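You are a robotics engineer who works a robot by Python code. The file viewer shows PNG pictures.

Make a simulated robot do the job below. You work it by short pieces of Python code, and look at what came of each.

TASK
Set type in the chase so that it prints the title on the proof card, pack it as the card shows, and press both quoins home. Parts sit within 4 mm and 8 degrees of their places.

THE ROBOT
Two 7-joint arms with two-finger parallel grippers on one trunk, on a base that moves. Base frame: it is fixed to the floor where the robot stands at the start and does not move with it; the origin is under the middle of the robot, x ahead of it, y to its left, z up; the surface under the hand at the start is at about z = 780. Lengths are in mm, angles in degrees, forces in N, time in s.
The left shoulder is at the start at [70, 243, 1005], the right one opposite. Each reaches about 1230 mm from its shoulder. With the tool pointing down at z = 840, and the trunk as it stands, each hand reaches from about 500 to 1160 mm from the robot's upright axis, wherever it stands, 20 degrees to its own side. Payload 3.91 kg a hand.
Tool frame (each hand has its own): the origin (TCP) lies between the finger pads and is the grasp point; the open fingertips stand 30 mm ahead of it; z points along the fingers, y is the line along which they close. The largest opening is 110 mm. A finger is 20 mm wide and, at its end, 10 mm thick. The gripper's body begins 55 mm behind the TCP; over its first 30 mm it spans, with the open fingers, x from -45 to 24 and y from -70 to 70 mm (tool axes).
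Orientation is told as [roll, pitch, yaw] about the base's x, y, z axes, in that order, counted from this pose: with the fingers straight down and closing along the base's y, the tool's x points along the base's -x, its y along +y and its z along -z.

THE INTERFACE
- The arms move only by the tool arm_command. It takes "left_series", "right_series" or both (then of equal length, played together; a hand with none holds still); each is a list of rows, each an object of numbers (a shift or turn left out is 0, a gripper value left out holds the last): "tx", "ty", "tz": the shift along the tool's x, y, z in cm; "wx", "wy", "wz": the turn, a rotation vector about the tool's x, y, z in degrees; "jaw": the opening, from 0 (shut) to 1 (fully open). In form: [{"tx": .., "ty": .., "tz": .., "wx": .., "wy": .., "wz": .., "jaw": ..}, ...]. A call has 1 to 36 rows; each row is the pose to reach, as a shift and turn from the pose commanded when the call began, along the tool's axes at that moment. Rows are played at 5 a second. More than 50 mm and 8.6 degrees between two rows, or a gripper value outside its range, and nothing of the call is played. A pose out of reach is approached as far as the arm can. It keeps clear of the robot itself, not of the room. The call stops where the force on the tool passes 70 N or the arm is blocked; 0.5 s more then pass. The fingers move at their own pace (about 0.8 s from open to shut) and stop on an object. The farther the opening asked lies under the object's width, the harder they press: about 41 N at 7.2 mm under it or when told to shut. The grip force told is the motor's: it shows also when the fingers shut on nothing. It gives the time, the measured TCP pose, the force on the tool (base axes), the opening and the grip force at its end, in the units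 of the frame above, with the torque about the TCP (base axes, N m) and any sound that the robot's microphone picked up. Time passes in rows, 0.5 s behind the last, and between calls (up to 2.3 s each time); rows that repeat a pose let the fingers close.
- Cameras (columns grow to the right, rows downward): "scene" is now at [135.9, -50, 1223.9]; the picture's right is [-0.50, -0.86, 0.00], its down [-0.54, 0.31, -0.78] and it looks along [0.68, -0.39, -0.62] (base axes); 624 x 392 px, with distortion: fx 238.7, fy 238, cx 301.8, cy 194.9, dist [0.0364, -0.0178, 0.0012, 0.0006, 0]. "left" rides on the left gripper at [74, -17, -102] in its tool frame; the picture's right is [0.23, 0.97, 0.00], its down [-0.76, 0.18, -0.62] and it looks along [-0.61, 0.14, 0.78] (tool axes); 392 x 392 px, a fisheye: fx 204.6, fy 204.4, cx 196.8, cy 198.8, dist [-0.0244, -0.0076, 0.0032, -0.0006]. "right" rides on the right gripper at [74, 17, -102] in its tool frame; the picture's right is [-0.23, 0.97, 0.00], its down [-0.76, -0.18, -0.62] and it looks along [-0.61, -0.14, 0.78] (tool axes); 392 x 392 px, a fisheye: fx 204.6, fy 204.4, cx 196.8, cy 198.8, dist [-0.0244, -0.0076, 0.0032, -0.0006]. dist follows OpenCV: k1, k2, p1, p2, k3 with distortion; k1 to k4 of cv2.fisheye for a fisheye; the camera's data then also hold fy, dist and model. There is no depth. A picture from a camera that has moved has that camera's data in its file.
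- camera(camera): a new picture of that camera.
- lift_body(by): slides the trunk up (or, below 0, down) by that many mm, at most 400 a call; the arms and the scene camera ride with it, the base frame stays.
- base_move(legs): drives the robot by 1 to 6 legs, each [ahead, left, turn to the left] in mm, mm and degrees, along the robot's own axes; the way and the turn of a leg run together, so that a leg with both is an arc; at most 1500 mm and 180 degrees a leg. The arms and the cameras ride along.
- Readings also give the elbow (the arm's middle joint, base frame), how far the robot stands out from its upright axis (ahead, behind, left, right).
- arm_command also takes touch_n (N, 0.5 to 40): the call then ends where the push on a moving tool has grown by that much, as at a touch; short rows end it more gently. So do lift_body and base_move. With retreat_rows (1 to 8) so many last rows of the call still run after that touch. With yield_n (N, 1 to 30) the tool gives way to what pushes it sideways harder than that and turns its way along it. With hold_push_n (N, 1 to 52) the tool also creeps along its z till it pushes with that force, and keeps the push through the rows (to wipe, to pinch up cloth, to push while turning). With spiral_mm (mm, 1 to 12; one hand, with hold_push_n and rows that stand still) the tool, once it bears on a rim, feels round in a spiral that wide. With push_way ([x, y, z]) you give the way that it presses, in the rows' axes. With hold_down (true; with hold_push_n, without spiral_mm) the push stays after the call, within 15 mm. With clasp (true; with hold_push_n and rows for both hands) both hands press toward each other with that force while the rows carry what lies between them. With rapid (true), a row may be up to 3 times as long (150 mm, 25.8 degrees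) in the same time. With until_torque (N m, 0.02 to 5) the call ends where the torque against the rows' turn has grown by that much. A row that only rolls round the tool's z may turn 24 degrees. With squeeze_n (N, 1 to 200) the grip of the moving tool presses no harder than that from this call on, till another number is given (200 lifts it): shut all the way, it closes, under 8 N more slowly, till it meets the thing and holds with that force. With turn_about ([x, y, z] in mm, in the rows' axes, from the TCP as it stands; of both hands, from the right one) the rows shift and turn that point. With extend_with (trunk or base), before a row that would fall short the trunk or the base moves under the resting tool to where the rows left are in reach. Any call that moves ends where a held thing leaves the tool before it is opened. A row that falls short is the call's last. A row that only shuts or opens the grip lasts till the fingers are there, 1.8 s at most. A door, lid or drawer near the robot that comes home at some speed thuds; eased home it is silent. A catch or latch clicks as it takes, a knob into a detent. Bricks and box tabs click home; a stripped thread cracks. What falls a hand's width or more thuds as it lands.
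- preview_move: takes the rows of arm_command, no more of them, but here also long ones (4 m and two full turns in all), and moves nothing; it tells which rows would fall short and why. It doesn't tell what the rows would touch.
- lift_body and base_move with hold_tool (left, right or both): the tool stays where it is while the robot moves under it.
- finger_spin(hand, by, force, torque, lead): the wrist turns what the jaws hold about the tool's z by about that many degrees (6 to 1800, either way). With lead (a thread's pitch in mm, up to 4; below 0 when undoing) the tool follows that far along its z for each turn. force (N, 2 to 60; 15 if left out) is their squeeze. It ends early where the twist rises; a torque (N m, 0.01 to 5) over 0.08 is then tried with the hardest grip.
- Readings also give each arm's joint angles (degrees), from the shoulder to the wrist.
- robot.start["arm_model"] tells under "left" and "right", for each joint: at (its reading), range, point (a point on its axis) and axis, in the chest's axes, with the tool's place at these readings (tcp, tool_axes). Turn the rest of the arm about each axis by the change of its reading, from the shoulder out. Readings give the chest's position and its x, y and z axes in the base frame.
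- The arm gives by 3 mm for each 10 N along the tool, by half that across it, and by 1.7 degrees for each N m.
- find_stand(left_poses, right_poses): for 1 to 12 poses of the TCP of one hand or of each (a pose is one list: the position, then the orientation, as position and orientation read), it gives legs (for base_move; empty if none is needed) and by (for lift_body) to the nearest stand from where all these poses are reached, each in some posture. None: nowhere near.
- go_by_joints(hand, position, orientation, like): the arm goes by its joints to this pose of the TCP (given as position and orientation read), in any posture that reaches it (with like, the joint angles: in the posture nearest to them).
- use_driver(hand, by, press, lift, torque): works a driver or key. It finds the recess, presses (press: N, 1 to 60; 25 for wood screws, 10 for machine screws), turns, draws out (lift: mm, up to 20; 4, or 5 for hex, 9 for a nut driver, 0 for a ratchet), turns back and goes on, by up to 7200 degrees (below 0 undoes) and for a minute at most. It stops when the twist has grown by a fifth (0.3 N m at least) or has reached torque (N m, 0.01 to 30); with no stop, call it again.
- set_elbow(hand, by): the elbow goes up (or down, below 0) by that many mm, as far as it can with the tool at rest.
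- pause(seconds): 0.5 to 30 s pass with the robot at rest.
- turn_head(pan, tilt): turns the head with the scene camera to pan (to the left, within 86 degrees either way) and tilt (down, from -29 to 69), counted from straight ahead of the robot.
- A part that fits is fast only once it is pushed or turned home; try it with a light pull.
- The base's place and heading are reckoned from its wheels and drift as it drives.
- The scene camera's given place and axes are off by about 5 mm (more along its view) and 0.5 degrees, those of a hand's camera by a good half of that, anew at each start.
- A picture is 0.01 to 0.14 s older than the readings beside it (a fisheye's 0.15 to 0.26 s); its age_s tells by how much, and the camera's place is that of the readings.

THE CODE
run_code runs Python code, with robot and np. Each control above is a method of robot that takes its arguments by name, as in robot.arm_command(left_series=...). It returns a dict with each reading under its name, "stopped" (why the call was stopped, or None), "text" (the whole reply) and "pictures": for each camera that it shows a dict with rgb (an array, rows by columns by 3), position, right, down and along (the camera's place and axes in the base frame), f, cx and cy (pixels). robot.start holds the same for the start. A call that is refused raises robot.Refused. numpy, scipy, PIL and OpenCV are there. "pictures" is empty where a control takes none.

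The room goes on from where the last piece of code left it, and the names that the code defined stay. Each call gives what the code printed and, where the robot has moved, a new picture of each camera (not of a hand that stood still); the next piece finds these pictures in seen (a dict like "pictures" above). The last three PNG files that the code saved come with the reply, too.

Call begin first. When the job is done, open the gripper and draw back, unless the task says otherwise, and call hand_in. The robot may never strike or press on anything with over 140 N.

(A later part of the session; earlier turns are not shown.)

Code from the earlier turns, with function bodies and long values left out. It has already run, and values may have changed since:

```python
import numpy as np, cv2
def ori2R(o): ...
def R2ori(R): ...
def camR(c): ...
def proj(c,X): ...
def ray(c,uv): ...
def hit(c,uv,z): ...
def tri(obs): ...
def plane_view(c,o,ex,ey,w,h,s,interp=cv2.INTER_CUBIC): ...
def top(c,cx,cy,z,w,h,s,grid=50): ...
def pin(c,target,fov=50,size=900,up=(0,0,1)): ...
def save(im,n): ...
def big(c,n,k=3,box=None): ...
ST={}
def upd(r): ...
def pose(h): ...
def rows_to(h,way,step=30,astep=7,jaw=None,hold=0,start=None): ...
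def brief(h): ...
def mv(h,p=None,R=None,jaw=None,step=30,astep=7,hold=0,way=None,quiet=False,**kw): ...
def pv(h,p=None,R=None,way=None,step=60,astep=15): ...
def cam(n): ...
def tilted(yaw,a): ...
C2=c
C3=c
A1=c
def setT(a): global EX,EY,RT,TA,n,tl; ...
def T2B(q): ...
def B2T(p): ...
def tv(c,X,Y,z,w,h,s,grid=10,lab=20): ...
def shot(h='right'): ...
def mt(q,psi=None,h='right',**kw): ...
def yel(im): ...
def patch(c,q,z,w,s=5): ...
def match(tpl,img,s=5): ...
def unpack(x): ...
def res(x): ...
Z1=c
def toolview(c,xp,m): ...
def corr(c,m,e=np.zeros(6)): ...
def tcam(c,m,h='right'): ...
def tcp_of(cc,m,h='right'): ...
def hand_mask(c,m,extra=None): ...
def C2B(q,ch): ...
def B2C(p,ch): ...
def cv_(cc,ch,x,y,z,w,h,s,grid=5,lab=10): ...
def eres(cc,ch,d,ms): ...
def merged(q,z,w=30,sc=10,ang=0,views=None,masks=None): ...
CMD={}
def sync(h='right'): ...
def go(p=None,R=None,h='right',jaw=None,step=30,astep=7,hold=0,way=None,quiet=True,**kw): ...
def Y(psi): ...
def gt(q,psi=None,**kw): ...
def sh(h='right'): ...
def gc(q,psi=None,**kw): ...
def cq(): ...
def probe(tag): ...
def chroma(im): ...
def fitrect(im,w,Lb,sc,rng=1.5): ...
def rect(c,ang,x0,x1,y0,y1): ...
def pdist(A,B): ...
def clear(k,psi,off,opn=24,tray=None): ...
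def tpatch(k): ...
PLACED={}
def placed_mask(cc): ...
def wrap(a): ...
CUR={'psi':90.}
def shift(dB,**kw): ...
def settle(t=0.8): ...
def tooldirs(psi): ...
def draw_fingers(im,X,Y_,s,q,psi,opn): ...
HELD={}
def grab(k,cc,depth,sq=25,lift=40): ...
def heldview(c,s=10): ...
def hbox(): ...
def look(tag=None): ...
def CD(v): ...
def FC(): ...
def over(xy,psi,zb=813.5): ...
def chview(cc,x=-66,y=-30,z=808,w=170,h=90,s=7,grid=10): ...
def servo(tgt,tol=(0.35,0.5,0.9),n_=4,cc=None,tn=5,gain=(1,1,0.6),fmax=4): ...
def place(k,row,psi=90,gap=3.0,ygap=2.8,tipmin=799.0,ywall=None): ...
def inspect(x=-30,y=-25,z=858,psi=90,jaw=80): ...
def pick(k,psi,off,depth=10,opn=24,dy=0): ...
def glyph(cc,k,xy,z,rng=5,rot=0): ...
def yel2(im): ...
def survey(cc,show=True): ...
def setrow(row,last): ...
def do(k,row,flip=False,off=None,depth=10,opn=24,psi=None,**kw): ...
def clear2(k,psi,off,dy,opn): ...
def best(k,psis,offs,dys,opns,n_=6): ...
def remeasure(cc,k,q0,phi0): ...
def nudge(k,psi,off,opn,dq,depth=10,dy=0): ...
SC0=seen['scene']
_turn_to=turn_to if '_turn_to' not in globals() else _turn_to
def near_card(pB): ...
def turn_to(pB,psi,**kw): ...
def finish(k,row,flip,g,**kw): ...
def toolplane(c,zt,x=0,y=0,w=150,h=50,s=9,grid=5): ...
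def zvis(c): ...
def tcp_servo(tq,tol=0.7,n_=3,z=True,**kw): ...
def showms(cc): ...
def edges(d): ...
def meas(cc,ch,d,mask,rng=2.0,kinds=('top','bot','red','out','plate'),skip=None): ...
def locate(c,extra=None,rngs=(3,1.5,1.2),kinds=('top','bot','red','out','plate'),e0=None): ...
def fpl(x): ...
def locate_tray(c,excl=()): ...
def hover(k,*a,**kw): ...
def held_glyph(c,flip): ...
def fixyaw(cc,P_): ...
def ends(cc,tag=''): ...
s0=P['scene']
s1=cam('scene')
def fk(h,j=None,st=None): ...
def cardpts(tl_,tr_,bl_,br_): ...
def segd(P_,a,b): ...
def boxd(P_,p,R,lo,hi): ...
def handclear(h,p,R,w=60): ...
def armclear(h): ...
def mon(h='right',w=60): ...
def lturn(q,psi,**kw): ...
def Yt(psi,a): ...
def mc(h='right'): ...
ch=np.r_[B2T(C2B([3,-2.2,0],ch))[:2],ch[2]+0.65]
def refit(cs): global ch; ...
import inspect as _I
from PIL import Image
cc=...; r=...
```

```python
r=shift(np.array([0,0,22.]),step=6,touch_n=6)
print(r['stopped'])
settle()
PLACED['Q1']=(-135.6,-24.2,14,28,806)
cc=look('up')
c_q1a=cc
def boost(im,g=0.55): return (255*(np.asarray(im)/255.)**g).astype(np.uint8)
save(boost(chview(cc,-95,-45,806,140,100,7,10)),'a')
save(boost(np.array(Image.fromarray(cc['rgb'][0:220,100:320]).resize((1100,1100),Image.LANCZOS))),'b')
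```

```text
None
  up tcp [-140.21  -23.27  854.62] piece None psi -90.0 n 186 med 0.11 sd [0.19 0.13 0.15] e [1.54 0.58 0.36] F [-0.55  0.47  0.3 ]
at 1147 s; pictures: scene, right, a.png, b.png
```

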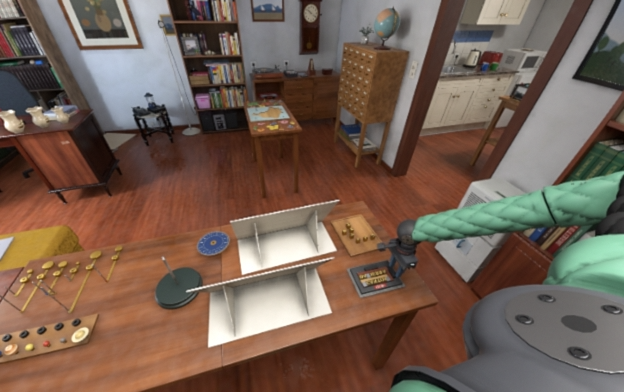

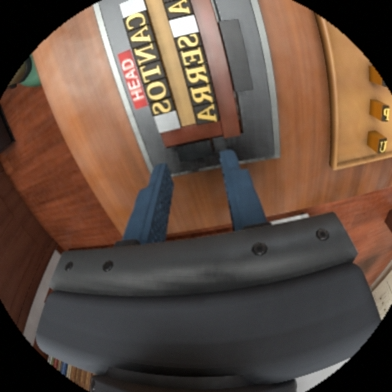

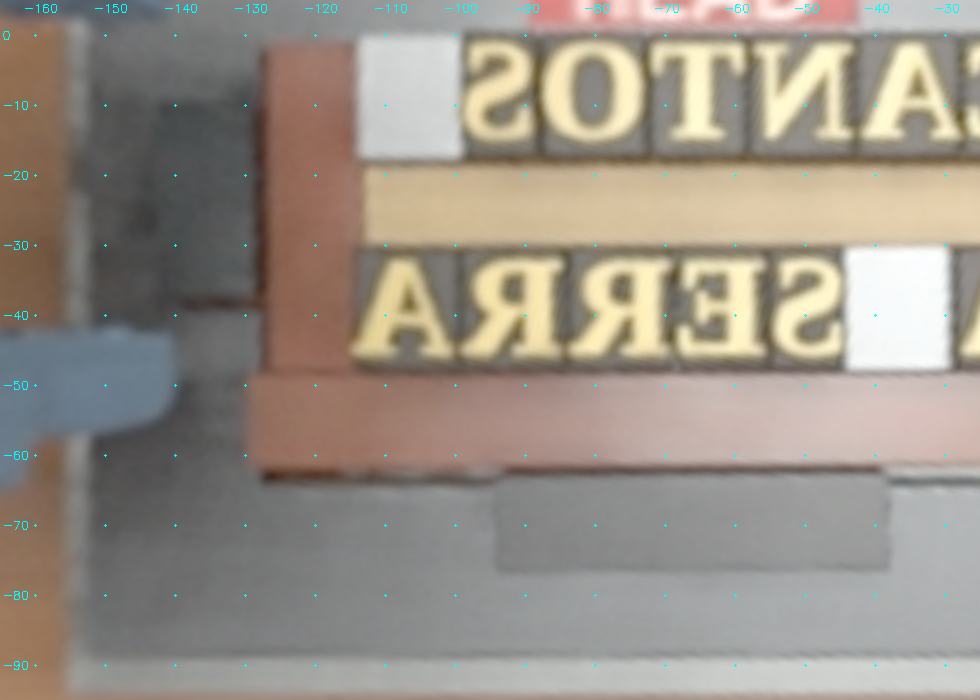

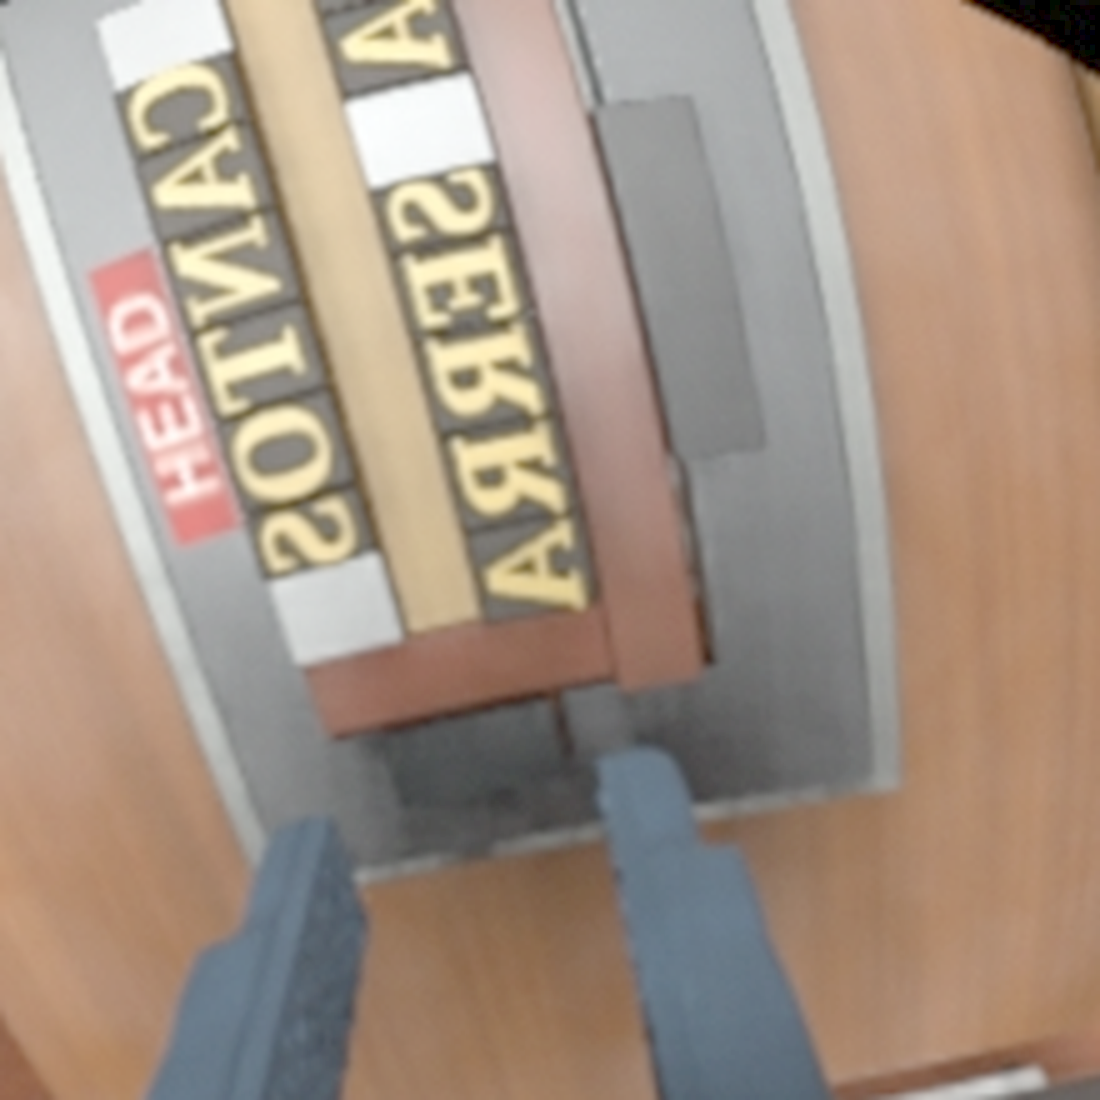

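```python
def snd(r): return [l for l in r['text'].split('\n') if any(w in l.lower() for w in ('sound','hear','click','thud','micro','snap','crack'))]
r=go(jaw=0,hold=4,squeeze_n=35)
print(r['right_grip_width'], list(r.keys()))
cc=tcp_servo(np.array([-137.3,-23.7,841.]),step=6,tn=4,n_=4)
cc=look('h')
r=shift(np.array([0,0,-9.]),step=0.8,touch_n=3)
print(r['stopped'],r['right_force'],snd(r))
settle()
cc=look('t')
save(boost(chview(cc,-125,-25,806,90,80,9,10)),'a')
```

```text
0.0 ['stopped', 'text', 't', 'left_position', 'left_orientation', 'left_force', 'left_mean force', 'left_moment', 'left_grip_width', 'left_finger_force', 'left_joint angles', 'left_elbow', 'right_position', 'right_orientation', 'right_force', 'right_mean force', 'right_moment', 'right_grip_width', 'right_finger_force', 'right_joint angles', 'right_elbow', "right joints allow a turn about the tool's z of", 'trunk travel left (down, up)', 'robot x, y, heading', 'stands out', 'chest position', 'chest axes', 'head pan, tilt', 'stops so far', 'pictures']
  h tcp [-137.99  -23.63  840.93] piece None psi -90.0 n 182 med 0.09 sd [0.14 0.1  0.14] e [ 1.08  1.27 -0.98] F [-0.67 -0.19  0.2 ]
t=1153.3 right p=[437.7, -646.9, 837.0] o=[0.1, -0.2, -105.5] F=[0.4, -0.9, -0.7] M=[-0.02, 0.0, 0.02] w=0.0 gf=17.4 el=[111.9, -776.0, 1390.7] j=[55.9, 87.8, -103.8, 107.3, 69.6, -45.2, 133.8] stop=stopped in row 8 (right hand): the force on the tool changed by as much as was asked; the commanded pose now lies on the row's line, as far along as the tool got
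   >> right joints allow a turn about the tool's z of: [30.0, -300.0] | heard: snap | stops so far: 1, the hardest at 119 N | stopped in row 8 (right hand): the force on the tool changed by as much as was asked; the commanded pose now lies on the row's line, as far along as the tool got
stopped in row 8 (right hand): the force on the tool changed by as much as was asked; the commanded pose now lies on the row's line, as far along as the tool got [0.4, -0.9, -0.7] ['heard: snap']
  t tcp [-137.67  -23.29  835.95] piece None psi -90.0 n 180 med 0.11 sd [0.14 0.09 0.14] e [ 0.43 -0.13 -0.13] F [ 0.08 -0.29 -0.2 ]
at 1154 s; pictures: scene, right, a.png
```

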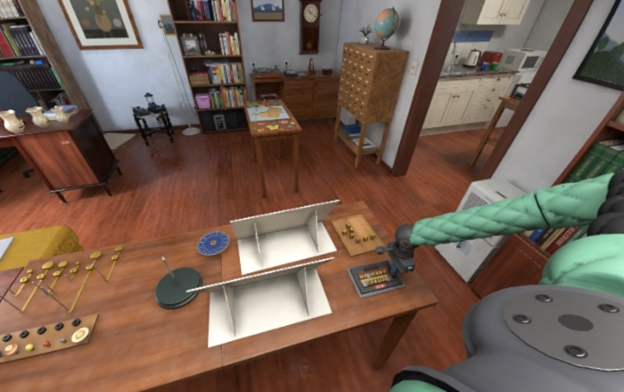

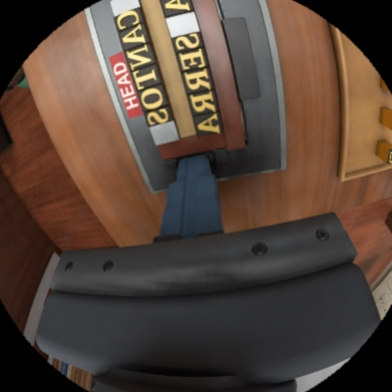

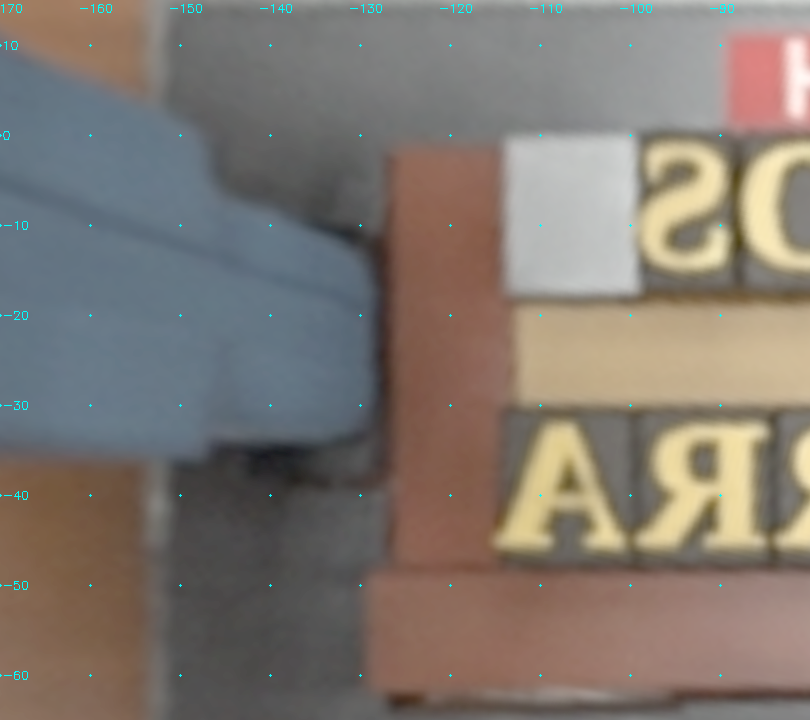

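```python
r=shift(np.array([0,0,-6.]),step=0.8,touch_n=4)
print(r['stopped'],r['right_force'],snd(r))
settle()
cc=look('t2')
save(boost(chview(cc,-125,-25,802,90,80,9,10)),'a')
```

```text
t=1155.3 right p=[437.9, -647.0, 837.1] o=[0.1, -0.2, -105.5] F=[-0.5, -0.2, 0.0] M=[0.01, 0.04, 0.01] w=0.0 gf=17.7 el=[110.0, -777.8, 1391.7] j=[55.8, 87.8, -103.8, 107.3, 69.7, -45.2, 133.8] stop=stopped in row 3 (right hand): the force on the tool changed by as much as was asked; the commanded pose now lies on the row's line, as far along as the tool got
   >> right joints allow a turn about the tool's z of: [30.0, -300.0] | stops so far: 1, the hardest at 119 N | stopped in row 3 (right hand): the force on the tool changed by as much as was asked; the commanded pose now lies on the row's line, as far along as the tool got
stopped in row 3 (right hand): the force on the tool changed by as much as was asked; the commanded pose now lies on the row's line, as far along as the tool got [-0.5, -0.2, 0.0] []
  t2 tcp [-137.79  -23.43  836.1 ] piece None psi -90.0 n 180 med 0.11 sd [0.14 0.09 0.14] e [ 0.44 -0.17 -0.08] F [ 0.21  0.37 -0.7 ]
at 1156 s; pictures: scene, a.png
```

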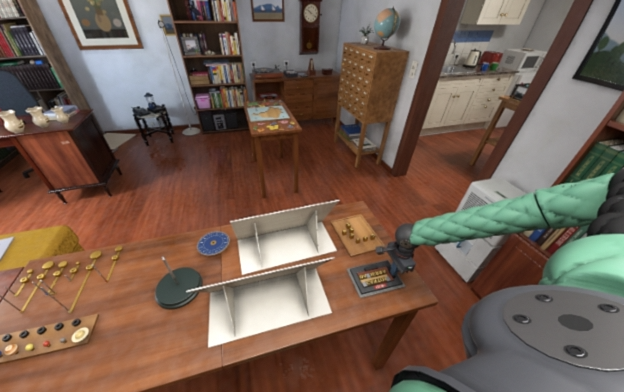

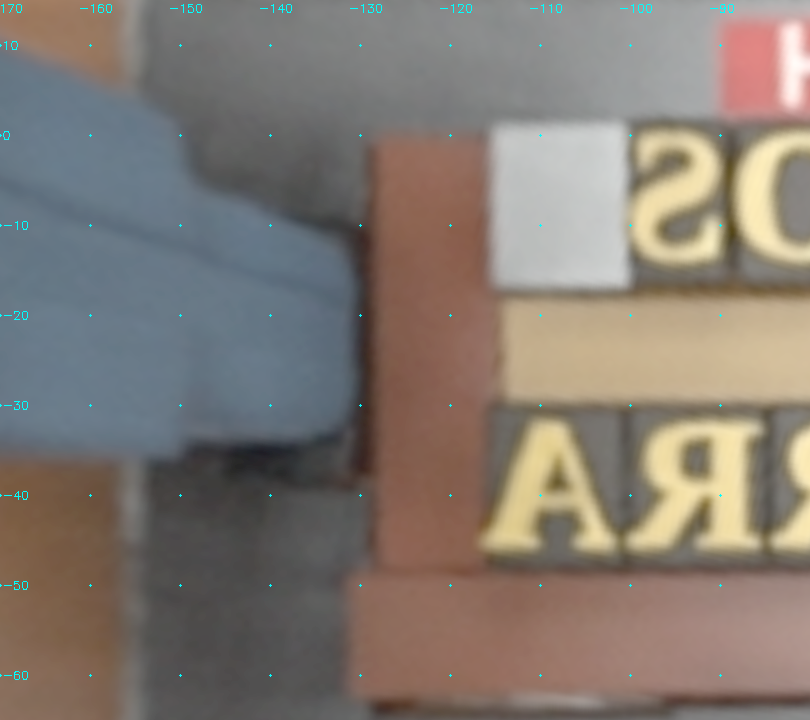

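```python
r=robot.arm_command(right_series=[{'tz':0}]*10,hold_push_n=20)
upd(r)
print(r['stopped'],r['right_position'],r['right_force'],r.get('right_mean force'),snd(r))
print(r['text'][-500:])
sync('right')
cc=look('p')
```

```text
None [439.2, -646.2, 837.5] [-4.1, -2.8, 20.1] [-2.87, -2.41, 18.64] []
_finger_force: 18.2
right_joint angles: [55.6, 87.5, -103.6, 107.1, 69.8, -45.3, 133.8]
right_elbow: [113.6, -778.0, 1386.9]
right joints allow a turn about the tool's z of: [30.0, -300.0]
trunk travel left (down, up): [-875.0, 65.0]
robot x, y, heading: [-1.8, 8.1, 0.1]
stands out: [704.0, 270.0, 847.0, 857.0]
chest position: [3.5, 4.3, 1430.0]
chest axes: [[1.0, -0.0004, -0.0044], [0.0004, 1.0, -0.0006], [0.0044, 0.0006, 1.0]]
head pan, tilt: [-30.0, 38.0]
stops so far: 1, the hardest at 119 N
  p tcp [-136.78  -22.97  835.77] piece None psi -90.0 n 182 med 0.12 sd [0.14 0.09 0.14] e [ 1.06  0.28 -0.62] F [-3.8  3.2 20.1]
at 1158 s; pictures: scene
```

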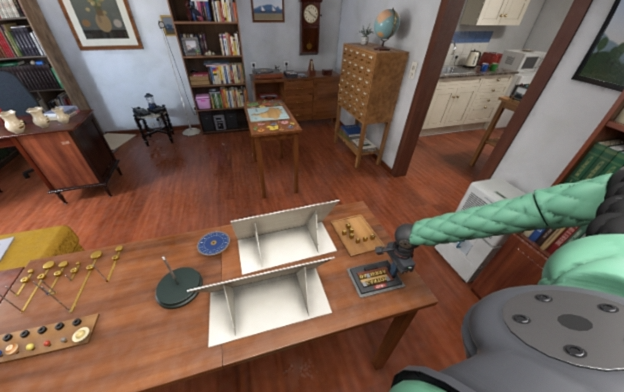

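```python
r=robot.arm_command(right_series=[{'tz':-0.3*k} for k in range(1,6)]+[{'tz':-2.5},{'tz':-4.0},{'tz':-5.0},{'tz':-5.0}])
upd(r); print(r['stopped'],r['right_force'],snd(r))
settle(); sync('right')
cc=look('u')
save(boost(chview(cc,-95,-45,806,140,100,7,10)),'a')
pB=C2B(np.array([-65.8,-72.0,880.]),ch)
r=turn_to(pB,0+ch[2])
settle()
cc=look('o')
cc=tcp_servo(np.array([-65.8,-71.8,842.]),step=10,tn=4,n_=4)
cc=look('h')
save(boost(chview(cc,-65,-55,806,150,100,7,10)),'b')
```

```text
None [0.1, 1.1, 1.1] []
  u tcp [-137.69  -23.37  878.72] piece None psi -90.0 n 213 med 0.10 sd [0.18 0.16 0.16] e [ 2.59  0.26 -0.31] F [ 0.04 -0.51  0.5 ]
Traceback (most recent call last):
  File "code125", line 7, in <module>
    r=turn_to(pB,0+ch[2])
  File "code43", line 12, in turn_to
    return _turn_to(pB,psi,**kw)
Refused: row 1 steps farther than a row can; nothing moved
at 1161 s; pictures: scene, right, a.png
```

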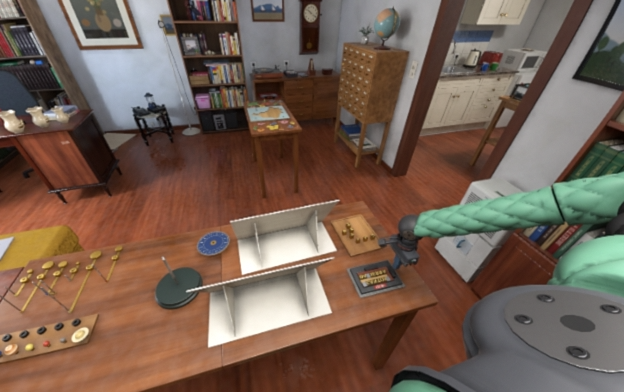

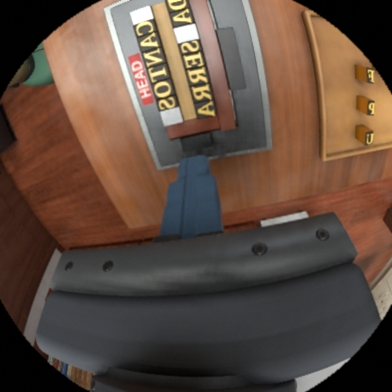

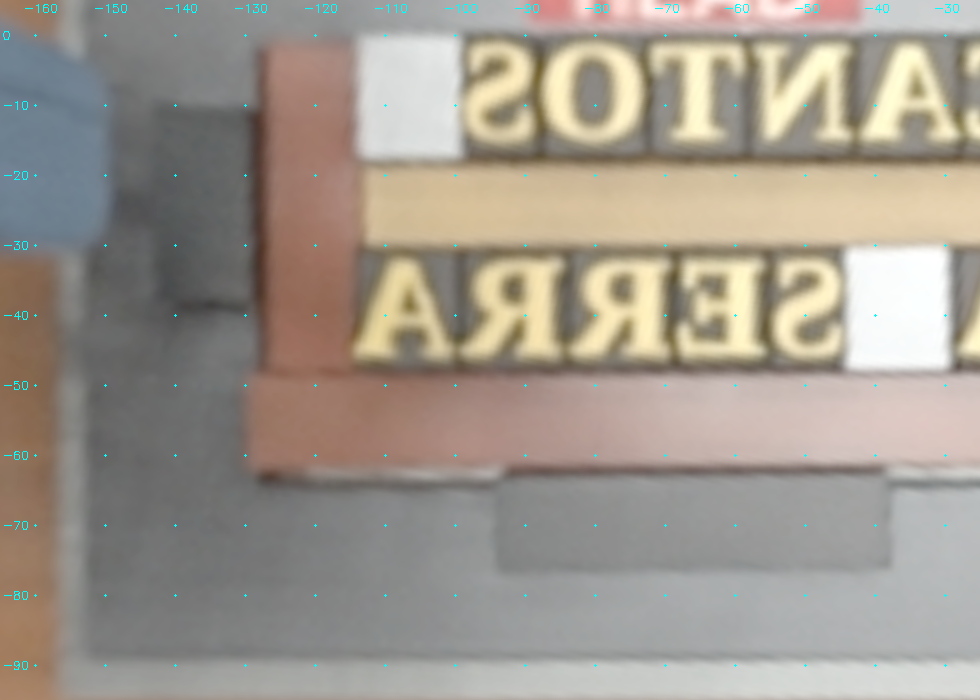

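```python
print(CUR, CMD, ST['right_position'], ST['right_orientation'])
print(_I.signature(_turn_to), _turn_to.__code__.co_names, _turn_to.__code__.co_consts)
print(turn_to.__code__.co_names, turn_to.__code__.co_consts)
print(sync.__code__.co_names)
```

```text
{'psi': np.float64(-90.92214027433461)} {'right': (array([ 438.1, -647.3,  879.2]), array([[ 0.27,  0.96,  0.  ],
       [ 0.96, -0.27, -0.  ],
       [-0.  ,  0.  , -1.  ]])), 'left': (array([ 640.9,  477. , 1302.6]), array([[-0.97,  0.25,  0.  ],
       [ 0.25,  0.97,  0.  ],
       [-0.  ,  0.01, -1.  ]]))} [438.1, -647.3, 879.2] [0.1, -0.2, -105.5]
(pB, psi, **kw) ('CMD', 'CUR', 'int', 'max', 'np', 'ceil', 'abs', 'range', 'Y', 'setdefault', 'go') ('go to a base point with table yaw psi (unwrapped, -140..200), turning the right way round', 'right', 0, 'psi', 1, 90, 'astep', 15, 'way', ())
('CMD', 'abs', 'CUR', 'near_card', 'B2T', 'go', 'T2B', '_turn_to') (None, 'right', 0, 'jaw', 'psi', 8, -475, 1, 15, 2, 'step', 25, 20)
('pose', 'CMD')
at 1161 s; pictures: none, as the robot has not moved
```

```python
r=turn_to(pB,0+ch[2],astep=7)
settle()
cc=look('o')
cc=tcp_servo(np.array([-65.8,-71.8,842.]),step=10,tn=4,n_=4)
cc=look('h')
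save(boost(chview(cc,-65,-55,806,150,100,7,10)),'b')
```

```text
o tcp [-65.81 -72.28 879.09] piece None psi -0.1 n 232 med 0.14 sd [0.2  0.17 0.19] e [ 1.73 -0.35 -0.73] F [ 0.84  0.34 -0.7 ]
  h tcp [-65.35 -71.73 842.04] piece None psi -0.0 n 200 med 0.14 sd [0.12 0.11 0.24] e [-0.39  0.41 -0.34] F [ 0.26  0.18 -0.8 ]
at 1169 s; pictures: scene, right, b.png
```

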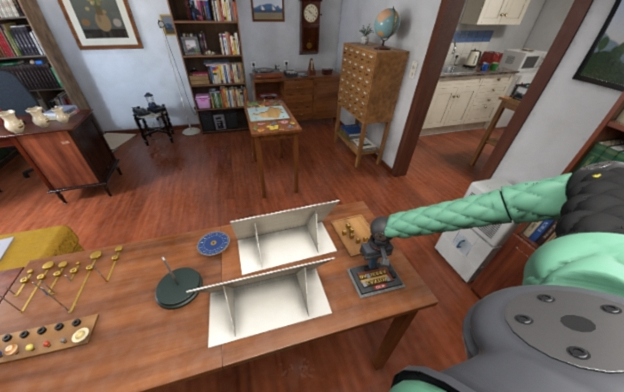

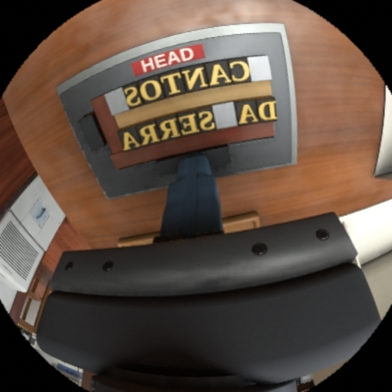

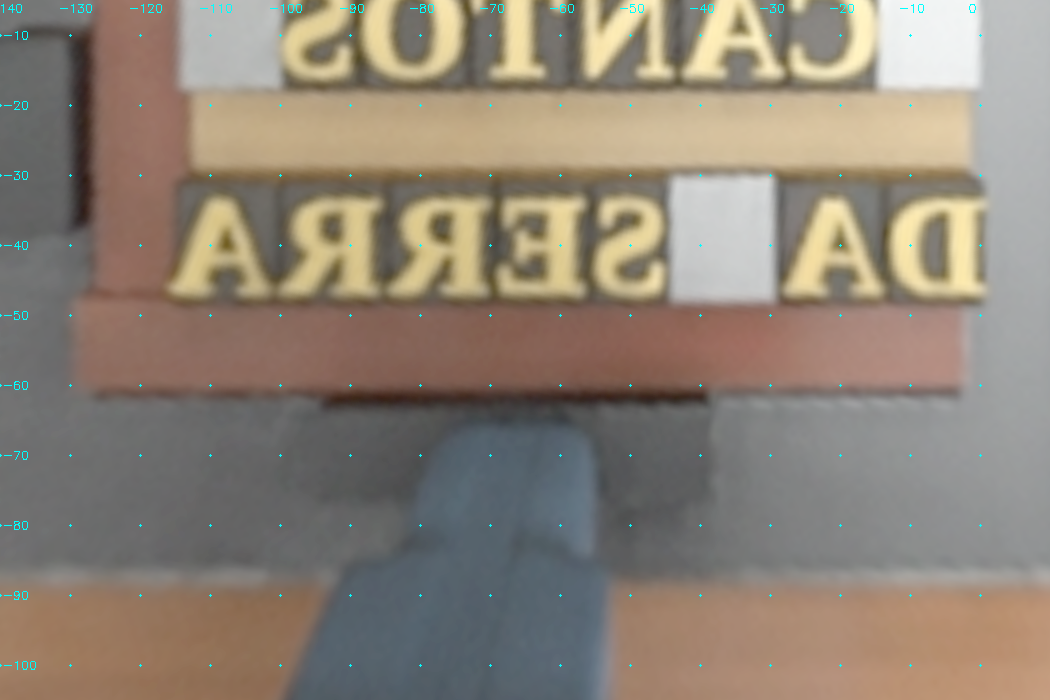

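```python
r=shift(np.array([0,0,-10.]),step=0.8,touch_n=3)
print(r['stopped'],r['right_force'],snd(r))
settle()
cc=look('t')
```

```text
t=1172.0 right p=[503.7, -589.7, 837.2] o=[0.1, 0.0, -15.5] F=[0.4, -0.4, 1.9] M=[-0.01, 0.01, 0.01] w=0.0 gf=17.3 el=[162.4, -767.8, 1358.7] j=[56.4, 81.1, -100.4, 106.2, 69.0, -50.1, 48.8] stop=stopped in row 10 (right hand): the force on the tool changed by as much as was asked; the commanded pose now lies on the row's line, as far along as the tool got
   >> right joints allow a turn about the tool's z of: [120.0, -220.0] | heard: snap | stops so far: 1, the hardest at 119 N | stopped in row 10 (right hand): the force on the tool changed by as much as was asked; the commanded pose now lies on the row's line, as far along as the tool got
stopped in row 10 (right hand): the force on the tool changed by as much as was asked; the commanded pose now lies on the row's line, as far along as the tool got [0.4, -0.4, 1.9] ['heard: snap']
  t tcp [-65.11 -71.89 835.91] piece None psi -0.1 n 214 med 0.15 sd [0.1  0.11 0.22] e [ 1.25 -0.84  0.09] F [ 0.49 -0.28  1.1 ]
at 1173 s; pictures: scene, right
```

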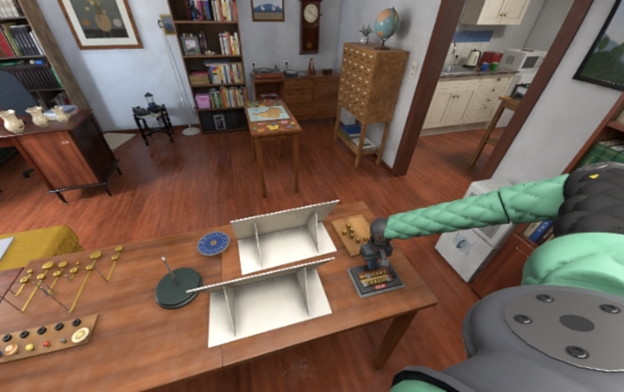

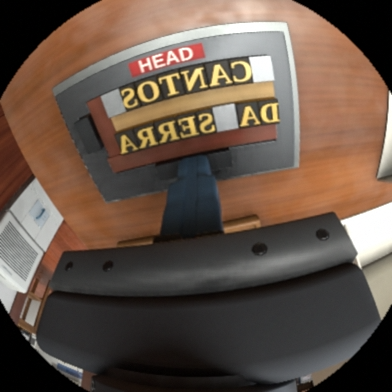

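```python
r=robot.arm_command(right_series=[{'tz':0}]*10,hold_push_n=20)
upd(r)
print(r['stopped'],r['right_position'],r['right_force'],r.get('right_mean force'),snd(r))
sync('right')
cc=look('p')
r=robot.arm_command(right_series=[{'tz':-0.3*k} for k in range(1,6)]+[{'tz':-2.5},{'tz':-4.0},{'tz':-4.0}])
upd(r); print(r['stopped'],r['right_force'],snd(r))
settle(); sync('right')
cc=look('u')
print(survey(cc))
save(boost(chview(cc,-70,-37,808,190,125,6,10),0.75),'a')
```

```text
None [503.8, -589.6, 837.2] [-3.0, -2.9, 20.8] [-2.25, -2.27, 18.01] []
  p tcp [-64.91 -71.97 835.96] piece None psi -0.0 n 215 med 0.15 sd [0.1  0.1  0.21] e [ 1.55 -0.06 -0.87] F [-3.6   2.11 20.8 ]
None [0.5, 0.5, 0.8] []
  u tcp [-64.61 -71.98 868.51] piece None psi 0.0 n 225 med 0.14 sd [0.17 0.15 0.18] e [ 0.17 -0.68  0.52] F [-0.25 -0.59 -0.3 ]
C(-21.6,-8.9) A1(-35.7,-9.0) N(-50.7,-8.9) T(-65.5,-8.9) O(-79.9,-9.1) S1(-93.5,-8.9) D(-7.4,-39.0) A3(-21.9,-39.0) S2(-50.1,-39.0) E(-62.5,-39.0) R1(-76.3,-39.0) R2(-91.7,-39.1) A2(-106.9,-39.0)
None
at 1178 s; pictures: scene, right, a.png
```

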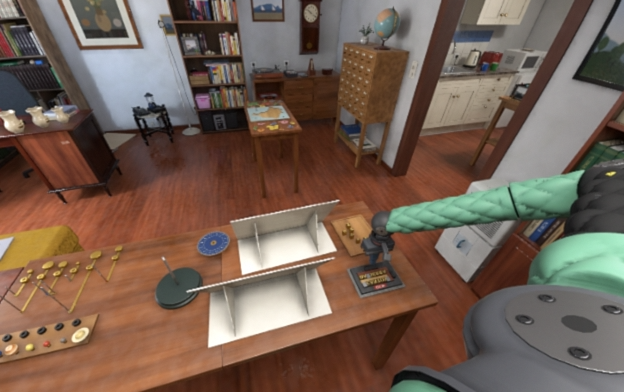

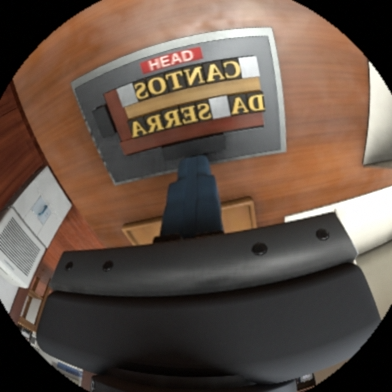

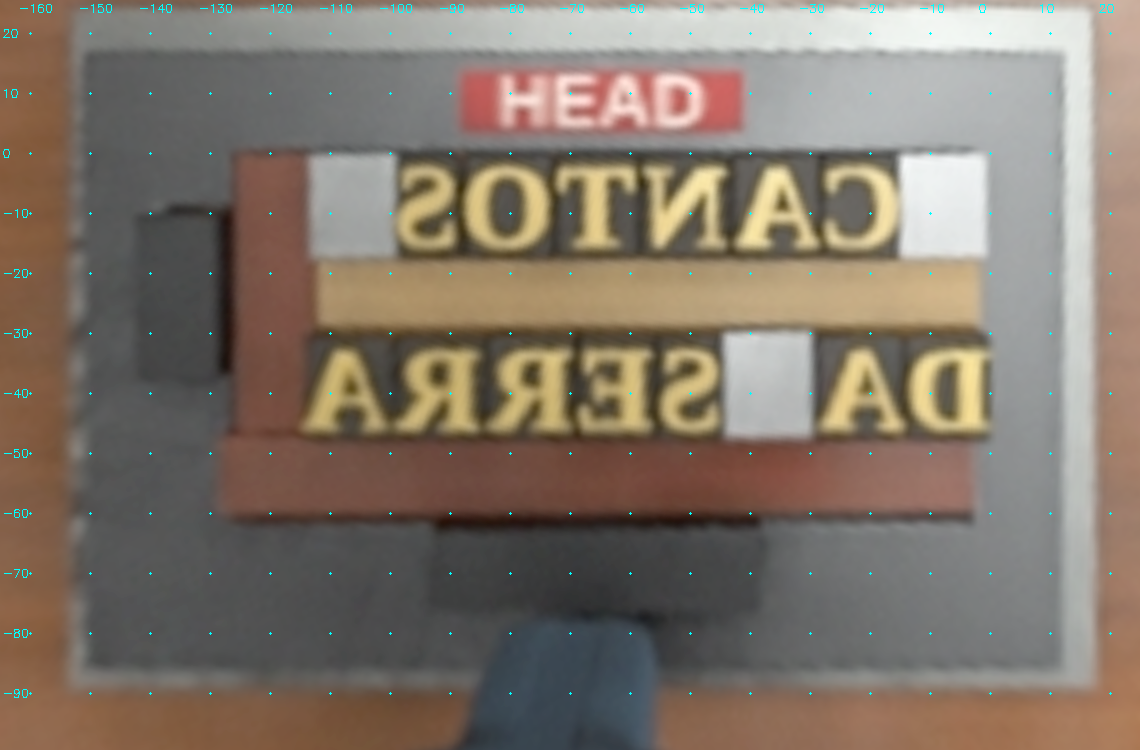

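```python
c_final=cc
r=shift(np.array([0,0,40.]),step=15)
r=go(jaw=80,hold=4,squeeze_n=200)
settle()
cc=look('f'); c_final2=cc
for k,v in list(globals().items()):
    if isinstance(v,dict) and 'rgb' in v and 'position' in v:
        print(k,np.round(B2T(np.array(v['position']))),np.round(v['along'],2))
import os
print([f for f in os.listdir('.') if f.endswith('.png')])
save(np.array(Image.fromarray(cc['rgb']).resize((1176,1176),Image.LANCZOS)),'a')
```

```text
f tcp [-64.55 -73.46 908.44] piece None psi -0.1 n 266 med 0.13 sd [0.22 0.21 0.17] e [-0.82 -1.08  0.19] F [-0.14 -0.25  0.2 ]
c [-317. -430.  954.] [ 0.55 -0.29 -0.78]
C1 [  12. -830. 1236.] [-0.62  0.07 -0.78]
C2 [ -14. -813. 1150.] [-0.89  0.21 -0.41]
C3 [  70. -774. 1136.] [-0.9   0.28 -0.33]
CL [ 123. -720. 1353.] [ 0.61  0.14 -0.78]
A1 [-437. -559. 1036.] [ 0.55 -0.29 -0.78]
Z1 [-423. -577. 1031.] [ 0.55 -0.29 -0.78]
TT [-495. -678.  912.] [ 0.29  0.55 -0.78]
cc [-424. -567. 1010.] [ 0.55 -0.29 -0.78]
I1 [-458. -611.  956.] [-0.31 -0.55 -0.78]
I2 [-421. -521.  956.] [ 0.55 -0.3  -0.78]
I3 [-398. -603.  955.] [-0.31 -0.55 -0.78]
I [-398. -603.  955.] [-0.31 -0.55 -0.78]
SC0 [ -13. -148. 1376.] [ 0.68 -0.39 -0.62]
c_ [-409. -615.  957.] [-0.3  -0.54 -0.79]
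c2 [ 328. -902.  922.] [ 0.51 -0.36 -0.78]
c3 [ 329. -900.  982.] [ 0.51 -0.36 -0.78]
cl [-353. -510.  918.] [-0.31 -0.55 -0.78]
c4 [-353. -509.  930.] [-0.3  -0.55 -0.78]
s0 [ -14. -144. 1224.] [ 0.68 -0.39 -0.62]
s1 [ -14. -146. 1376.] [ 0.68 -0.39 -0.62]
Q1 [-112. -942. 1024.] [ 0.61  0.13 -0.78]
cE [-404. -488.  973.] [ 0.29  0.55 -0.78]
c_q2a [-426. -567.  955.] [ 0.55 -0.3  -0.78]
c_q1a [-446. -608.  956.] [-0.3  -0.55 -0.78]
c_final [-424. -565.  970.] [ 0.55 -0.3  -0.78]
c_final2 [-424. -567. 1010.] [ 0.55 -0.29 -0.78]
['s3.png', 'a.png', 'c.png', 'h.png', 'scene.png', 's2.png', 's1.png', 'left.png', 'b.png', 'right.png']
at 1181 s; pictures: scene, right, a.png
```

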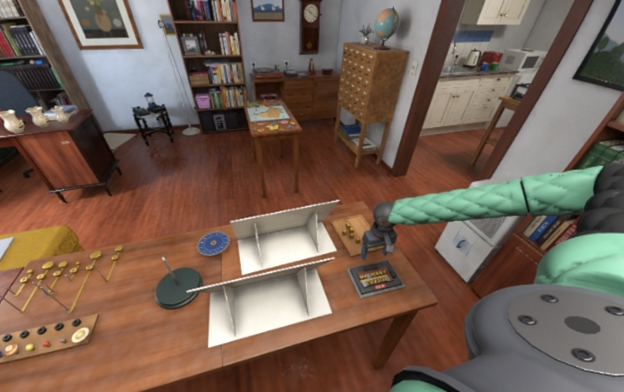

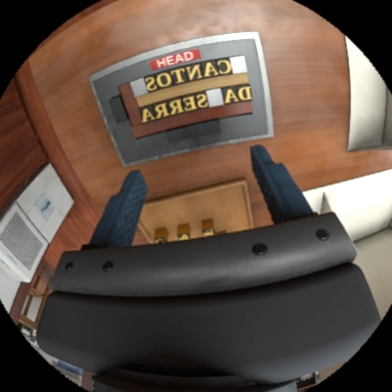

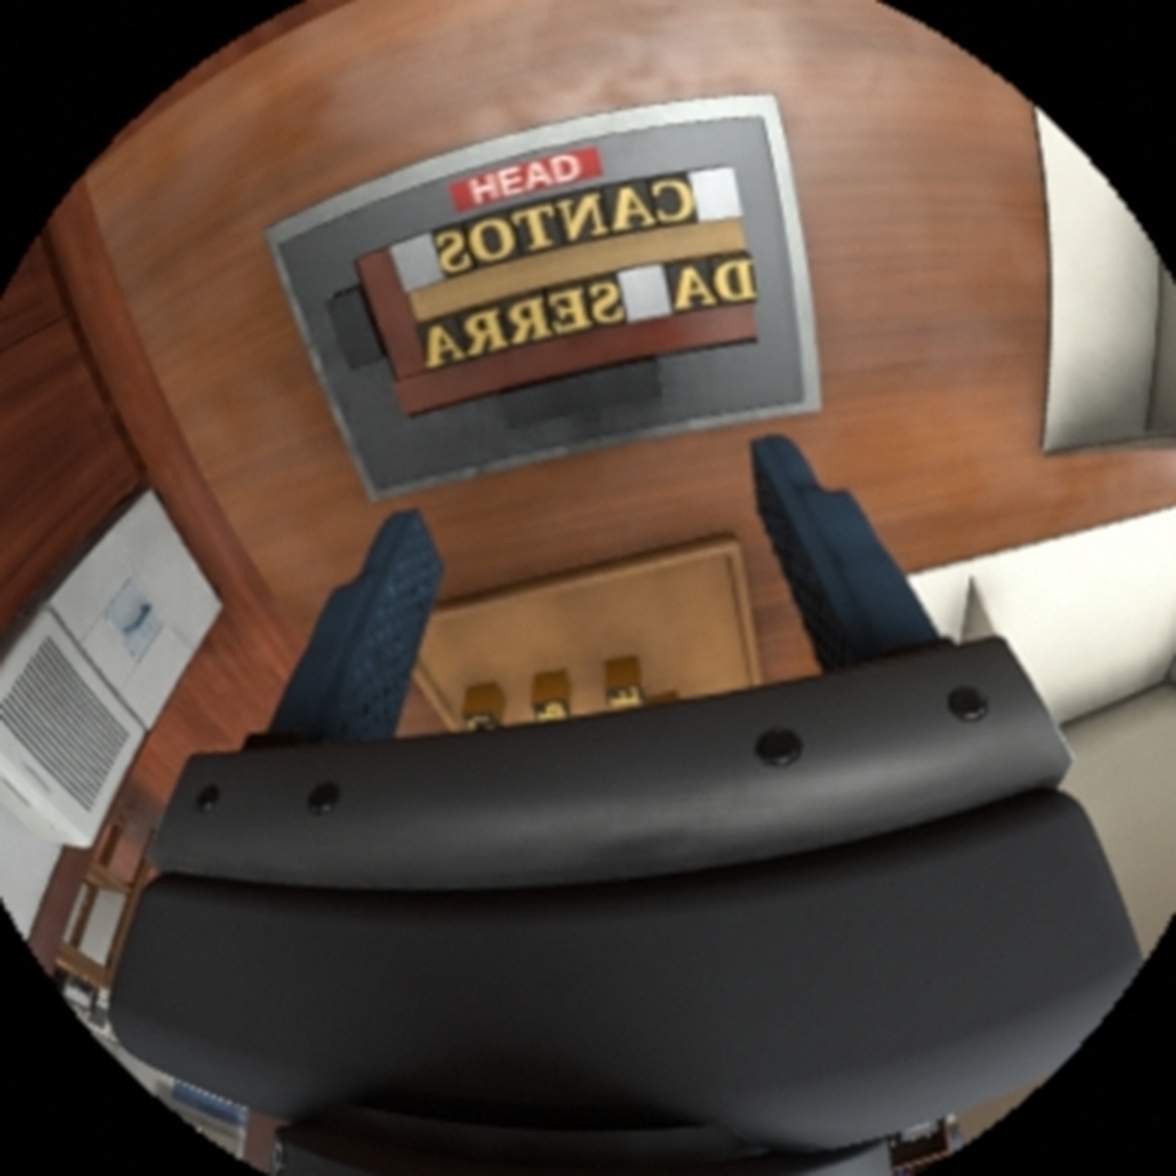

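```python
def big(im,s): return np.array(Image.fromarray(im).resize((int(im.shape[1]*s),int(im.shape[0]*s)),Image.LANCZOS))
save(np.hstack([big(C2['rgb'],2),big(C3['rgb'],2)]),'a')
sc=robot.camera(camera='scene')['pictures']['scene']
print(np.round(sc['position']),np.round(s1['position']),np.round(SC0['position']), np.round(robot.start['pictures']['scene']['position']))
save(np.vstack([big(s1['rgb'][180:392,0:470],2.6),big(sc['rgb'][180:392,0:470],2.6)]),'b')
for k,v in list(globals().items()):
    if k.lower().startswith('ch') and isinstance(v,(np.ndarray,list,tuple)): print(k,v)
```

```text
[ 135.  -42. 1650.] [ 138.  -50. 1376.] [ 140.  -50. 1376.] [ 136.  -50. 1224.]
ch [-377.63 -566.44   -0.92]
at 1181 s; pictures: a.png, b.png
```

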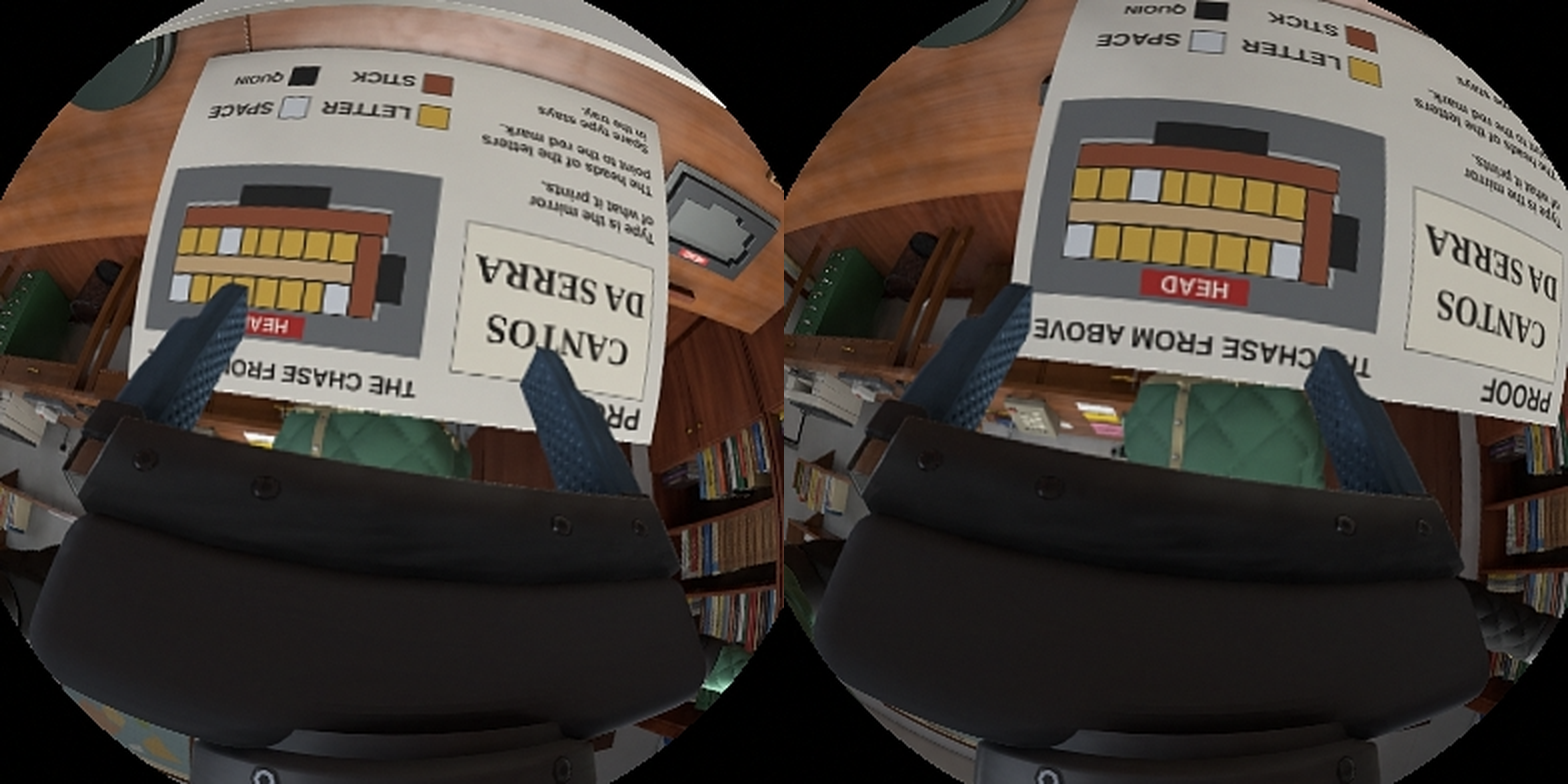

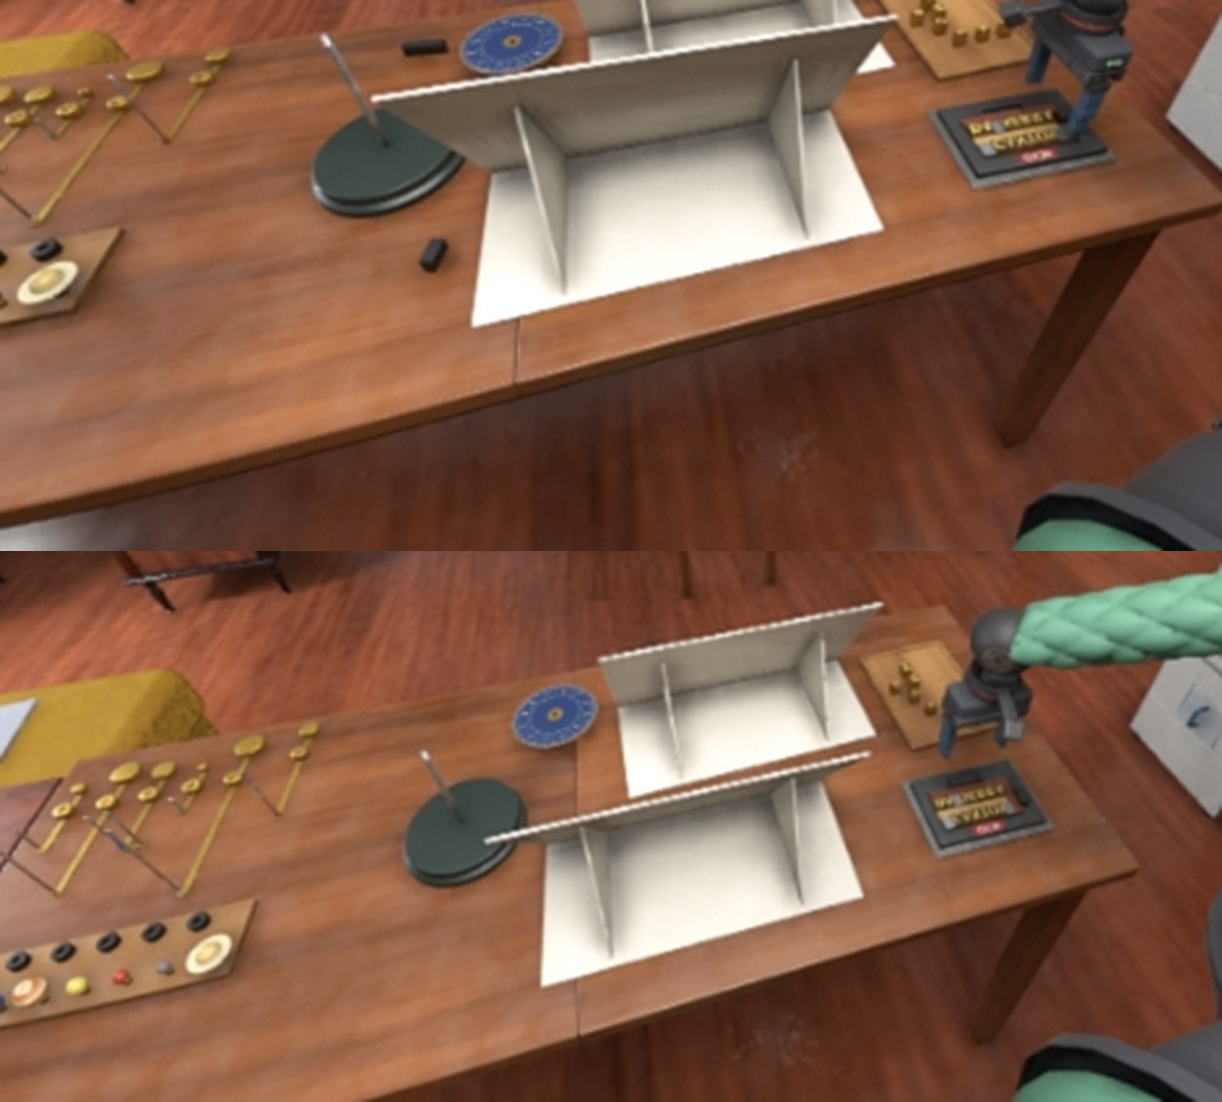

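```python
st=robot.start['pictures']['scene']
ims=[]
for cpic in (st,s0,sc):
    try: ims.append(tv(cpic,-150,-720,783,1100,620,0.9,50,100))
    except Exception as e: print(e)
save(np.vstack([np.asarray(i) for i in ims]),'a')
save(np.hstack([np.asarray(tv(x,-440,-640,790,360,400,1.5,20,40)) for x in (A1,Z1,c_final2)]),'b')
```

```text
at 1181 s; pictures: a.png, b.png
```

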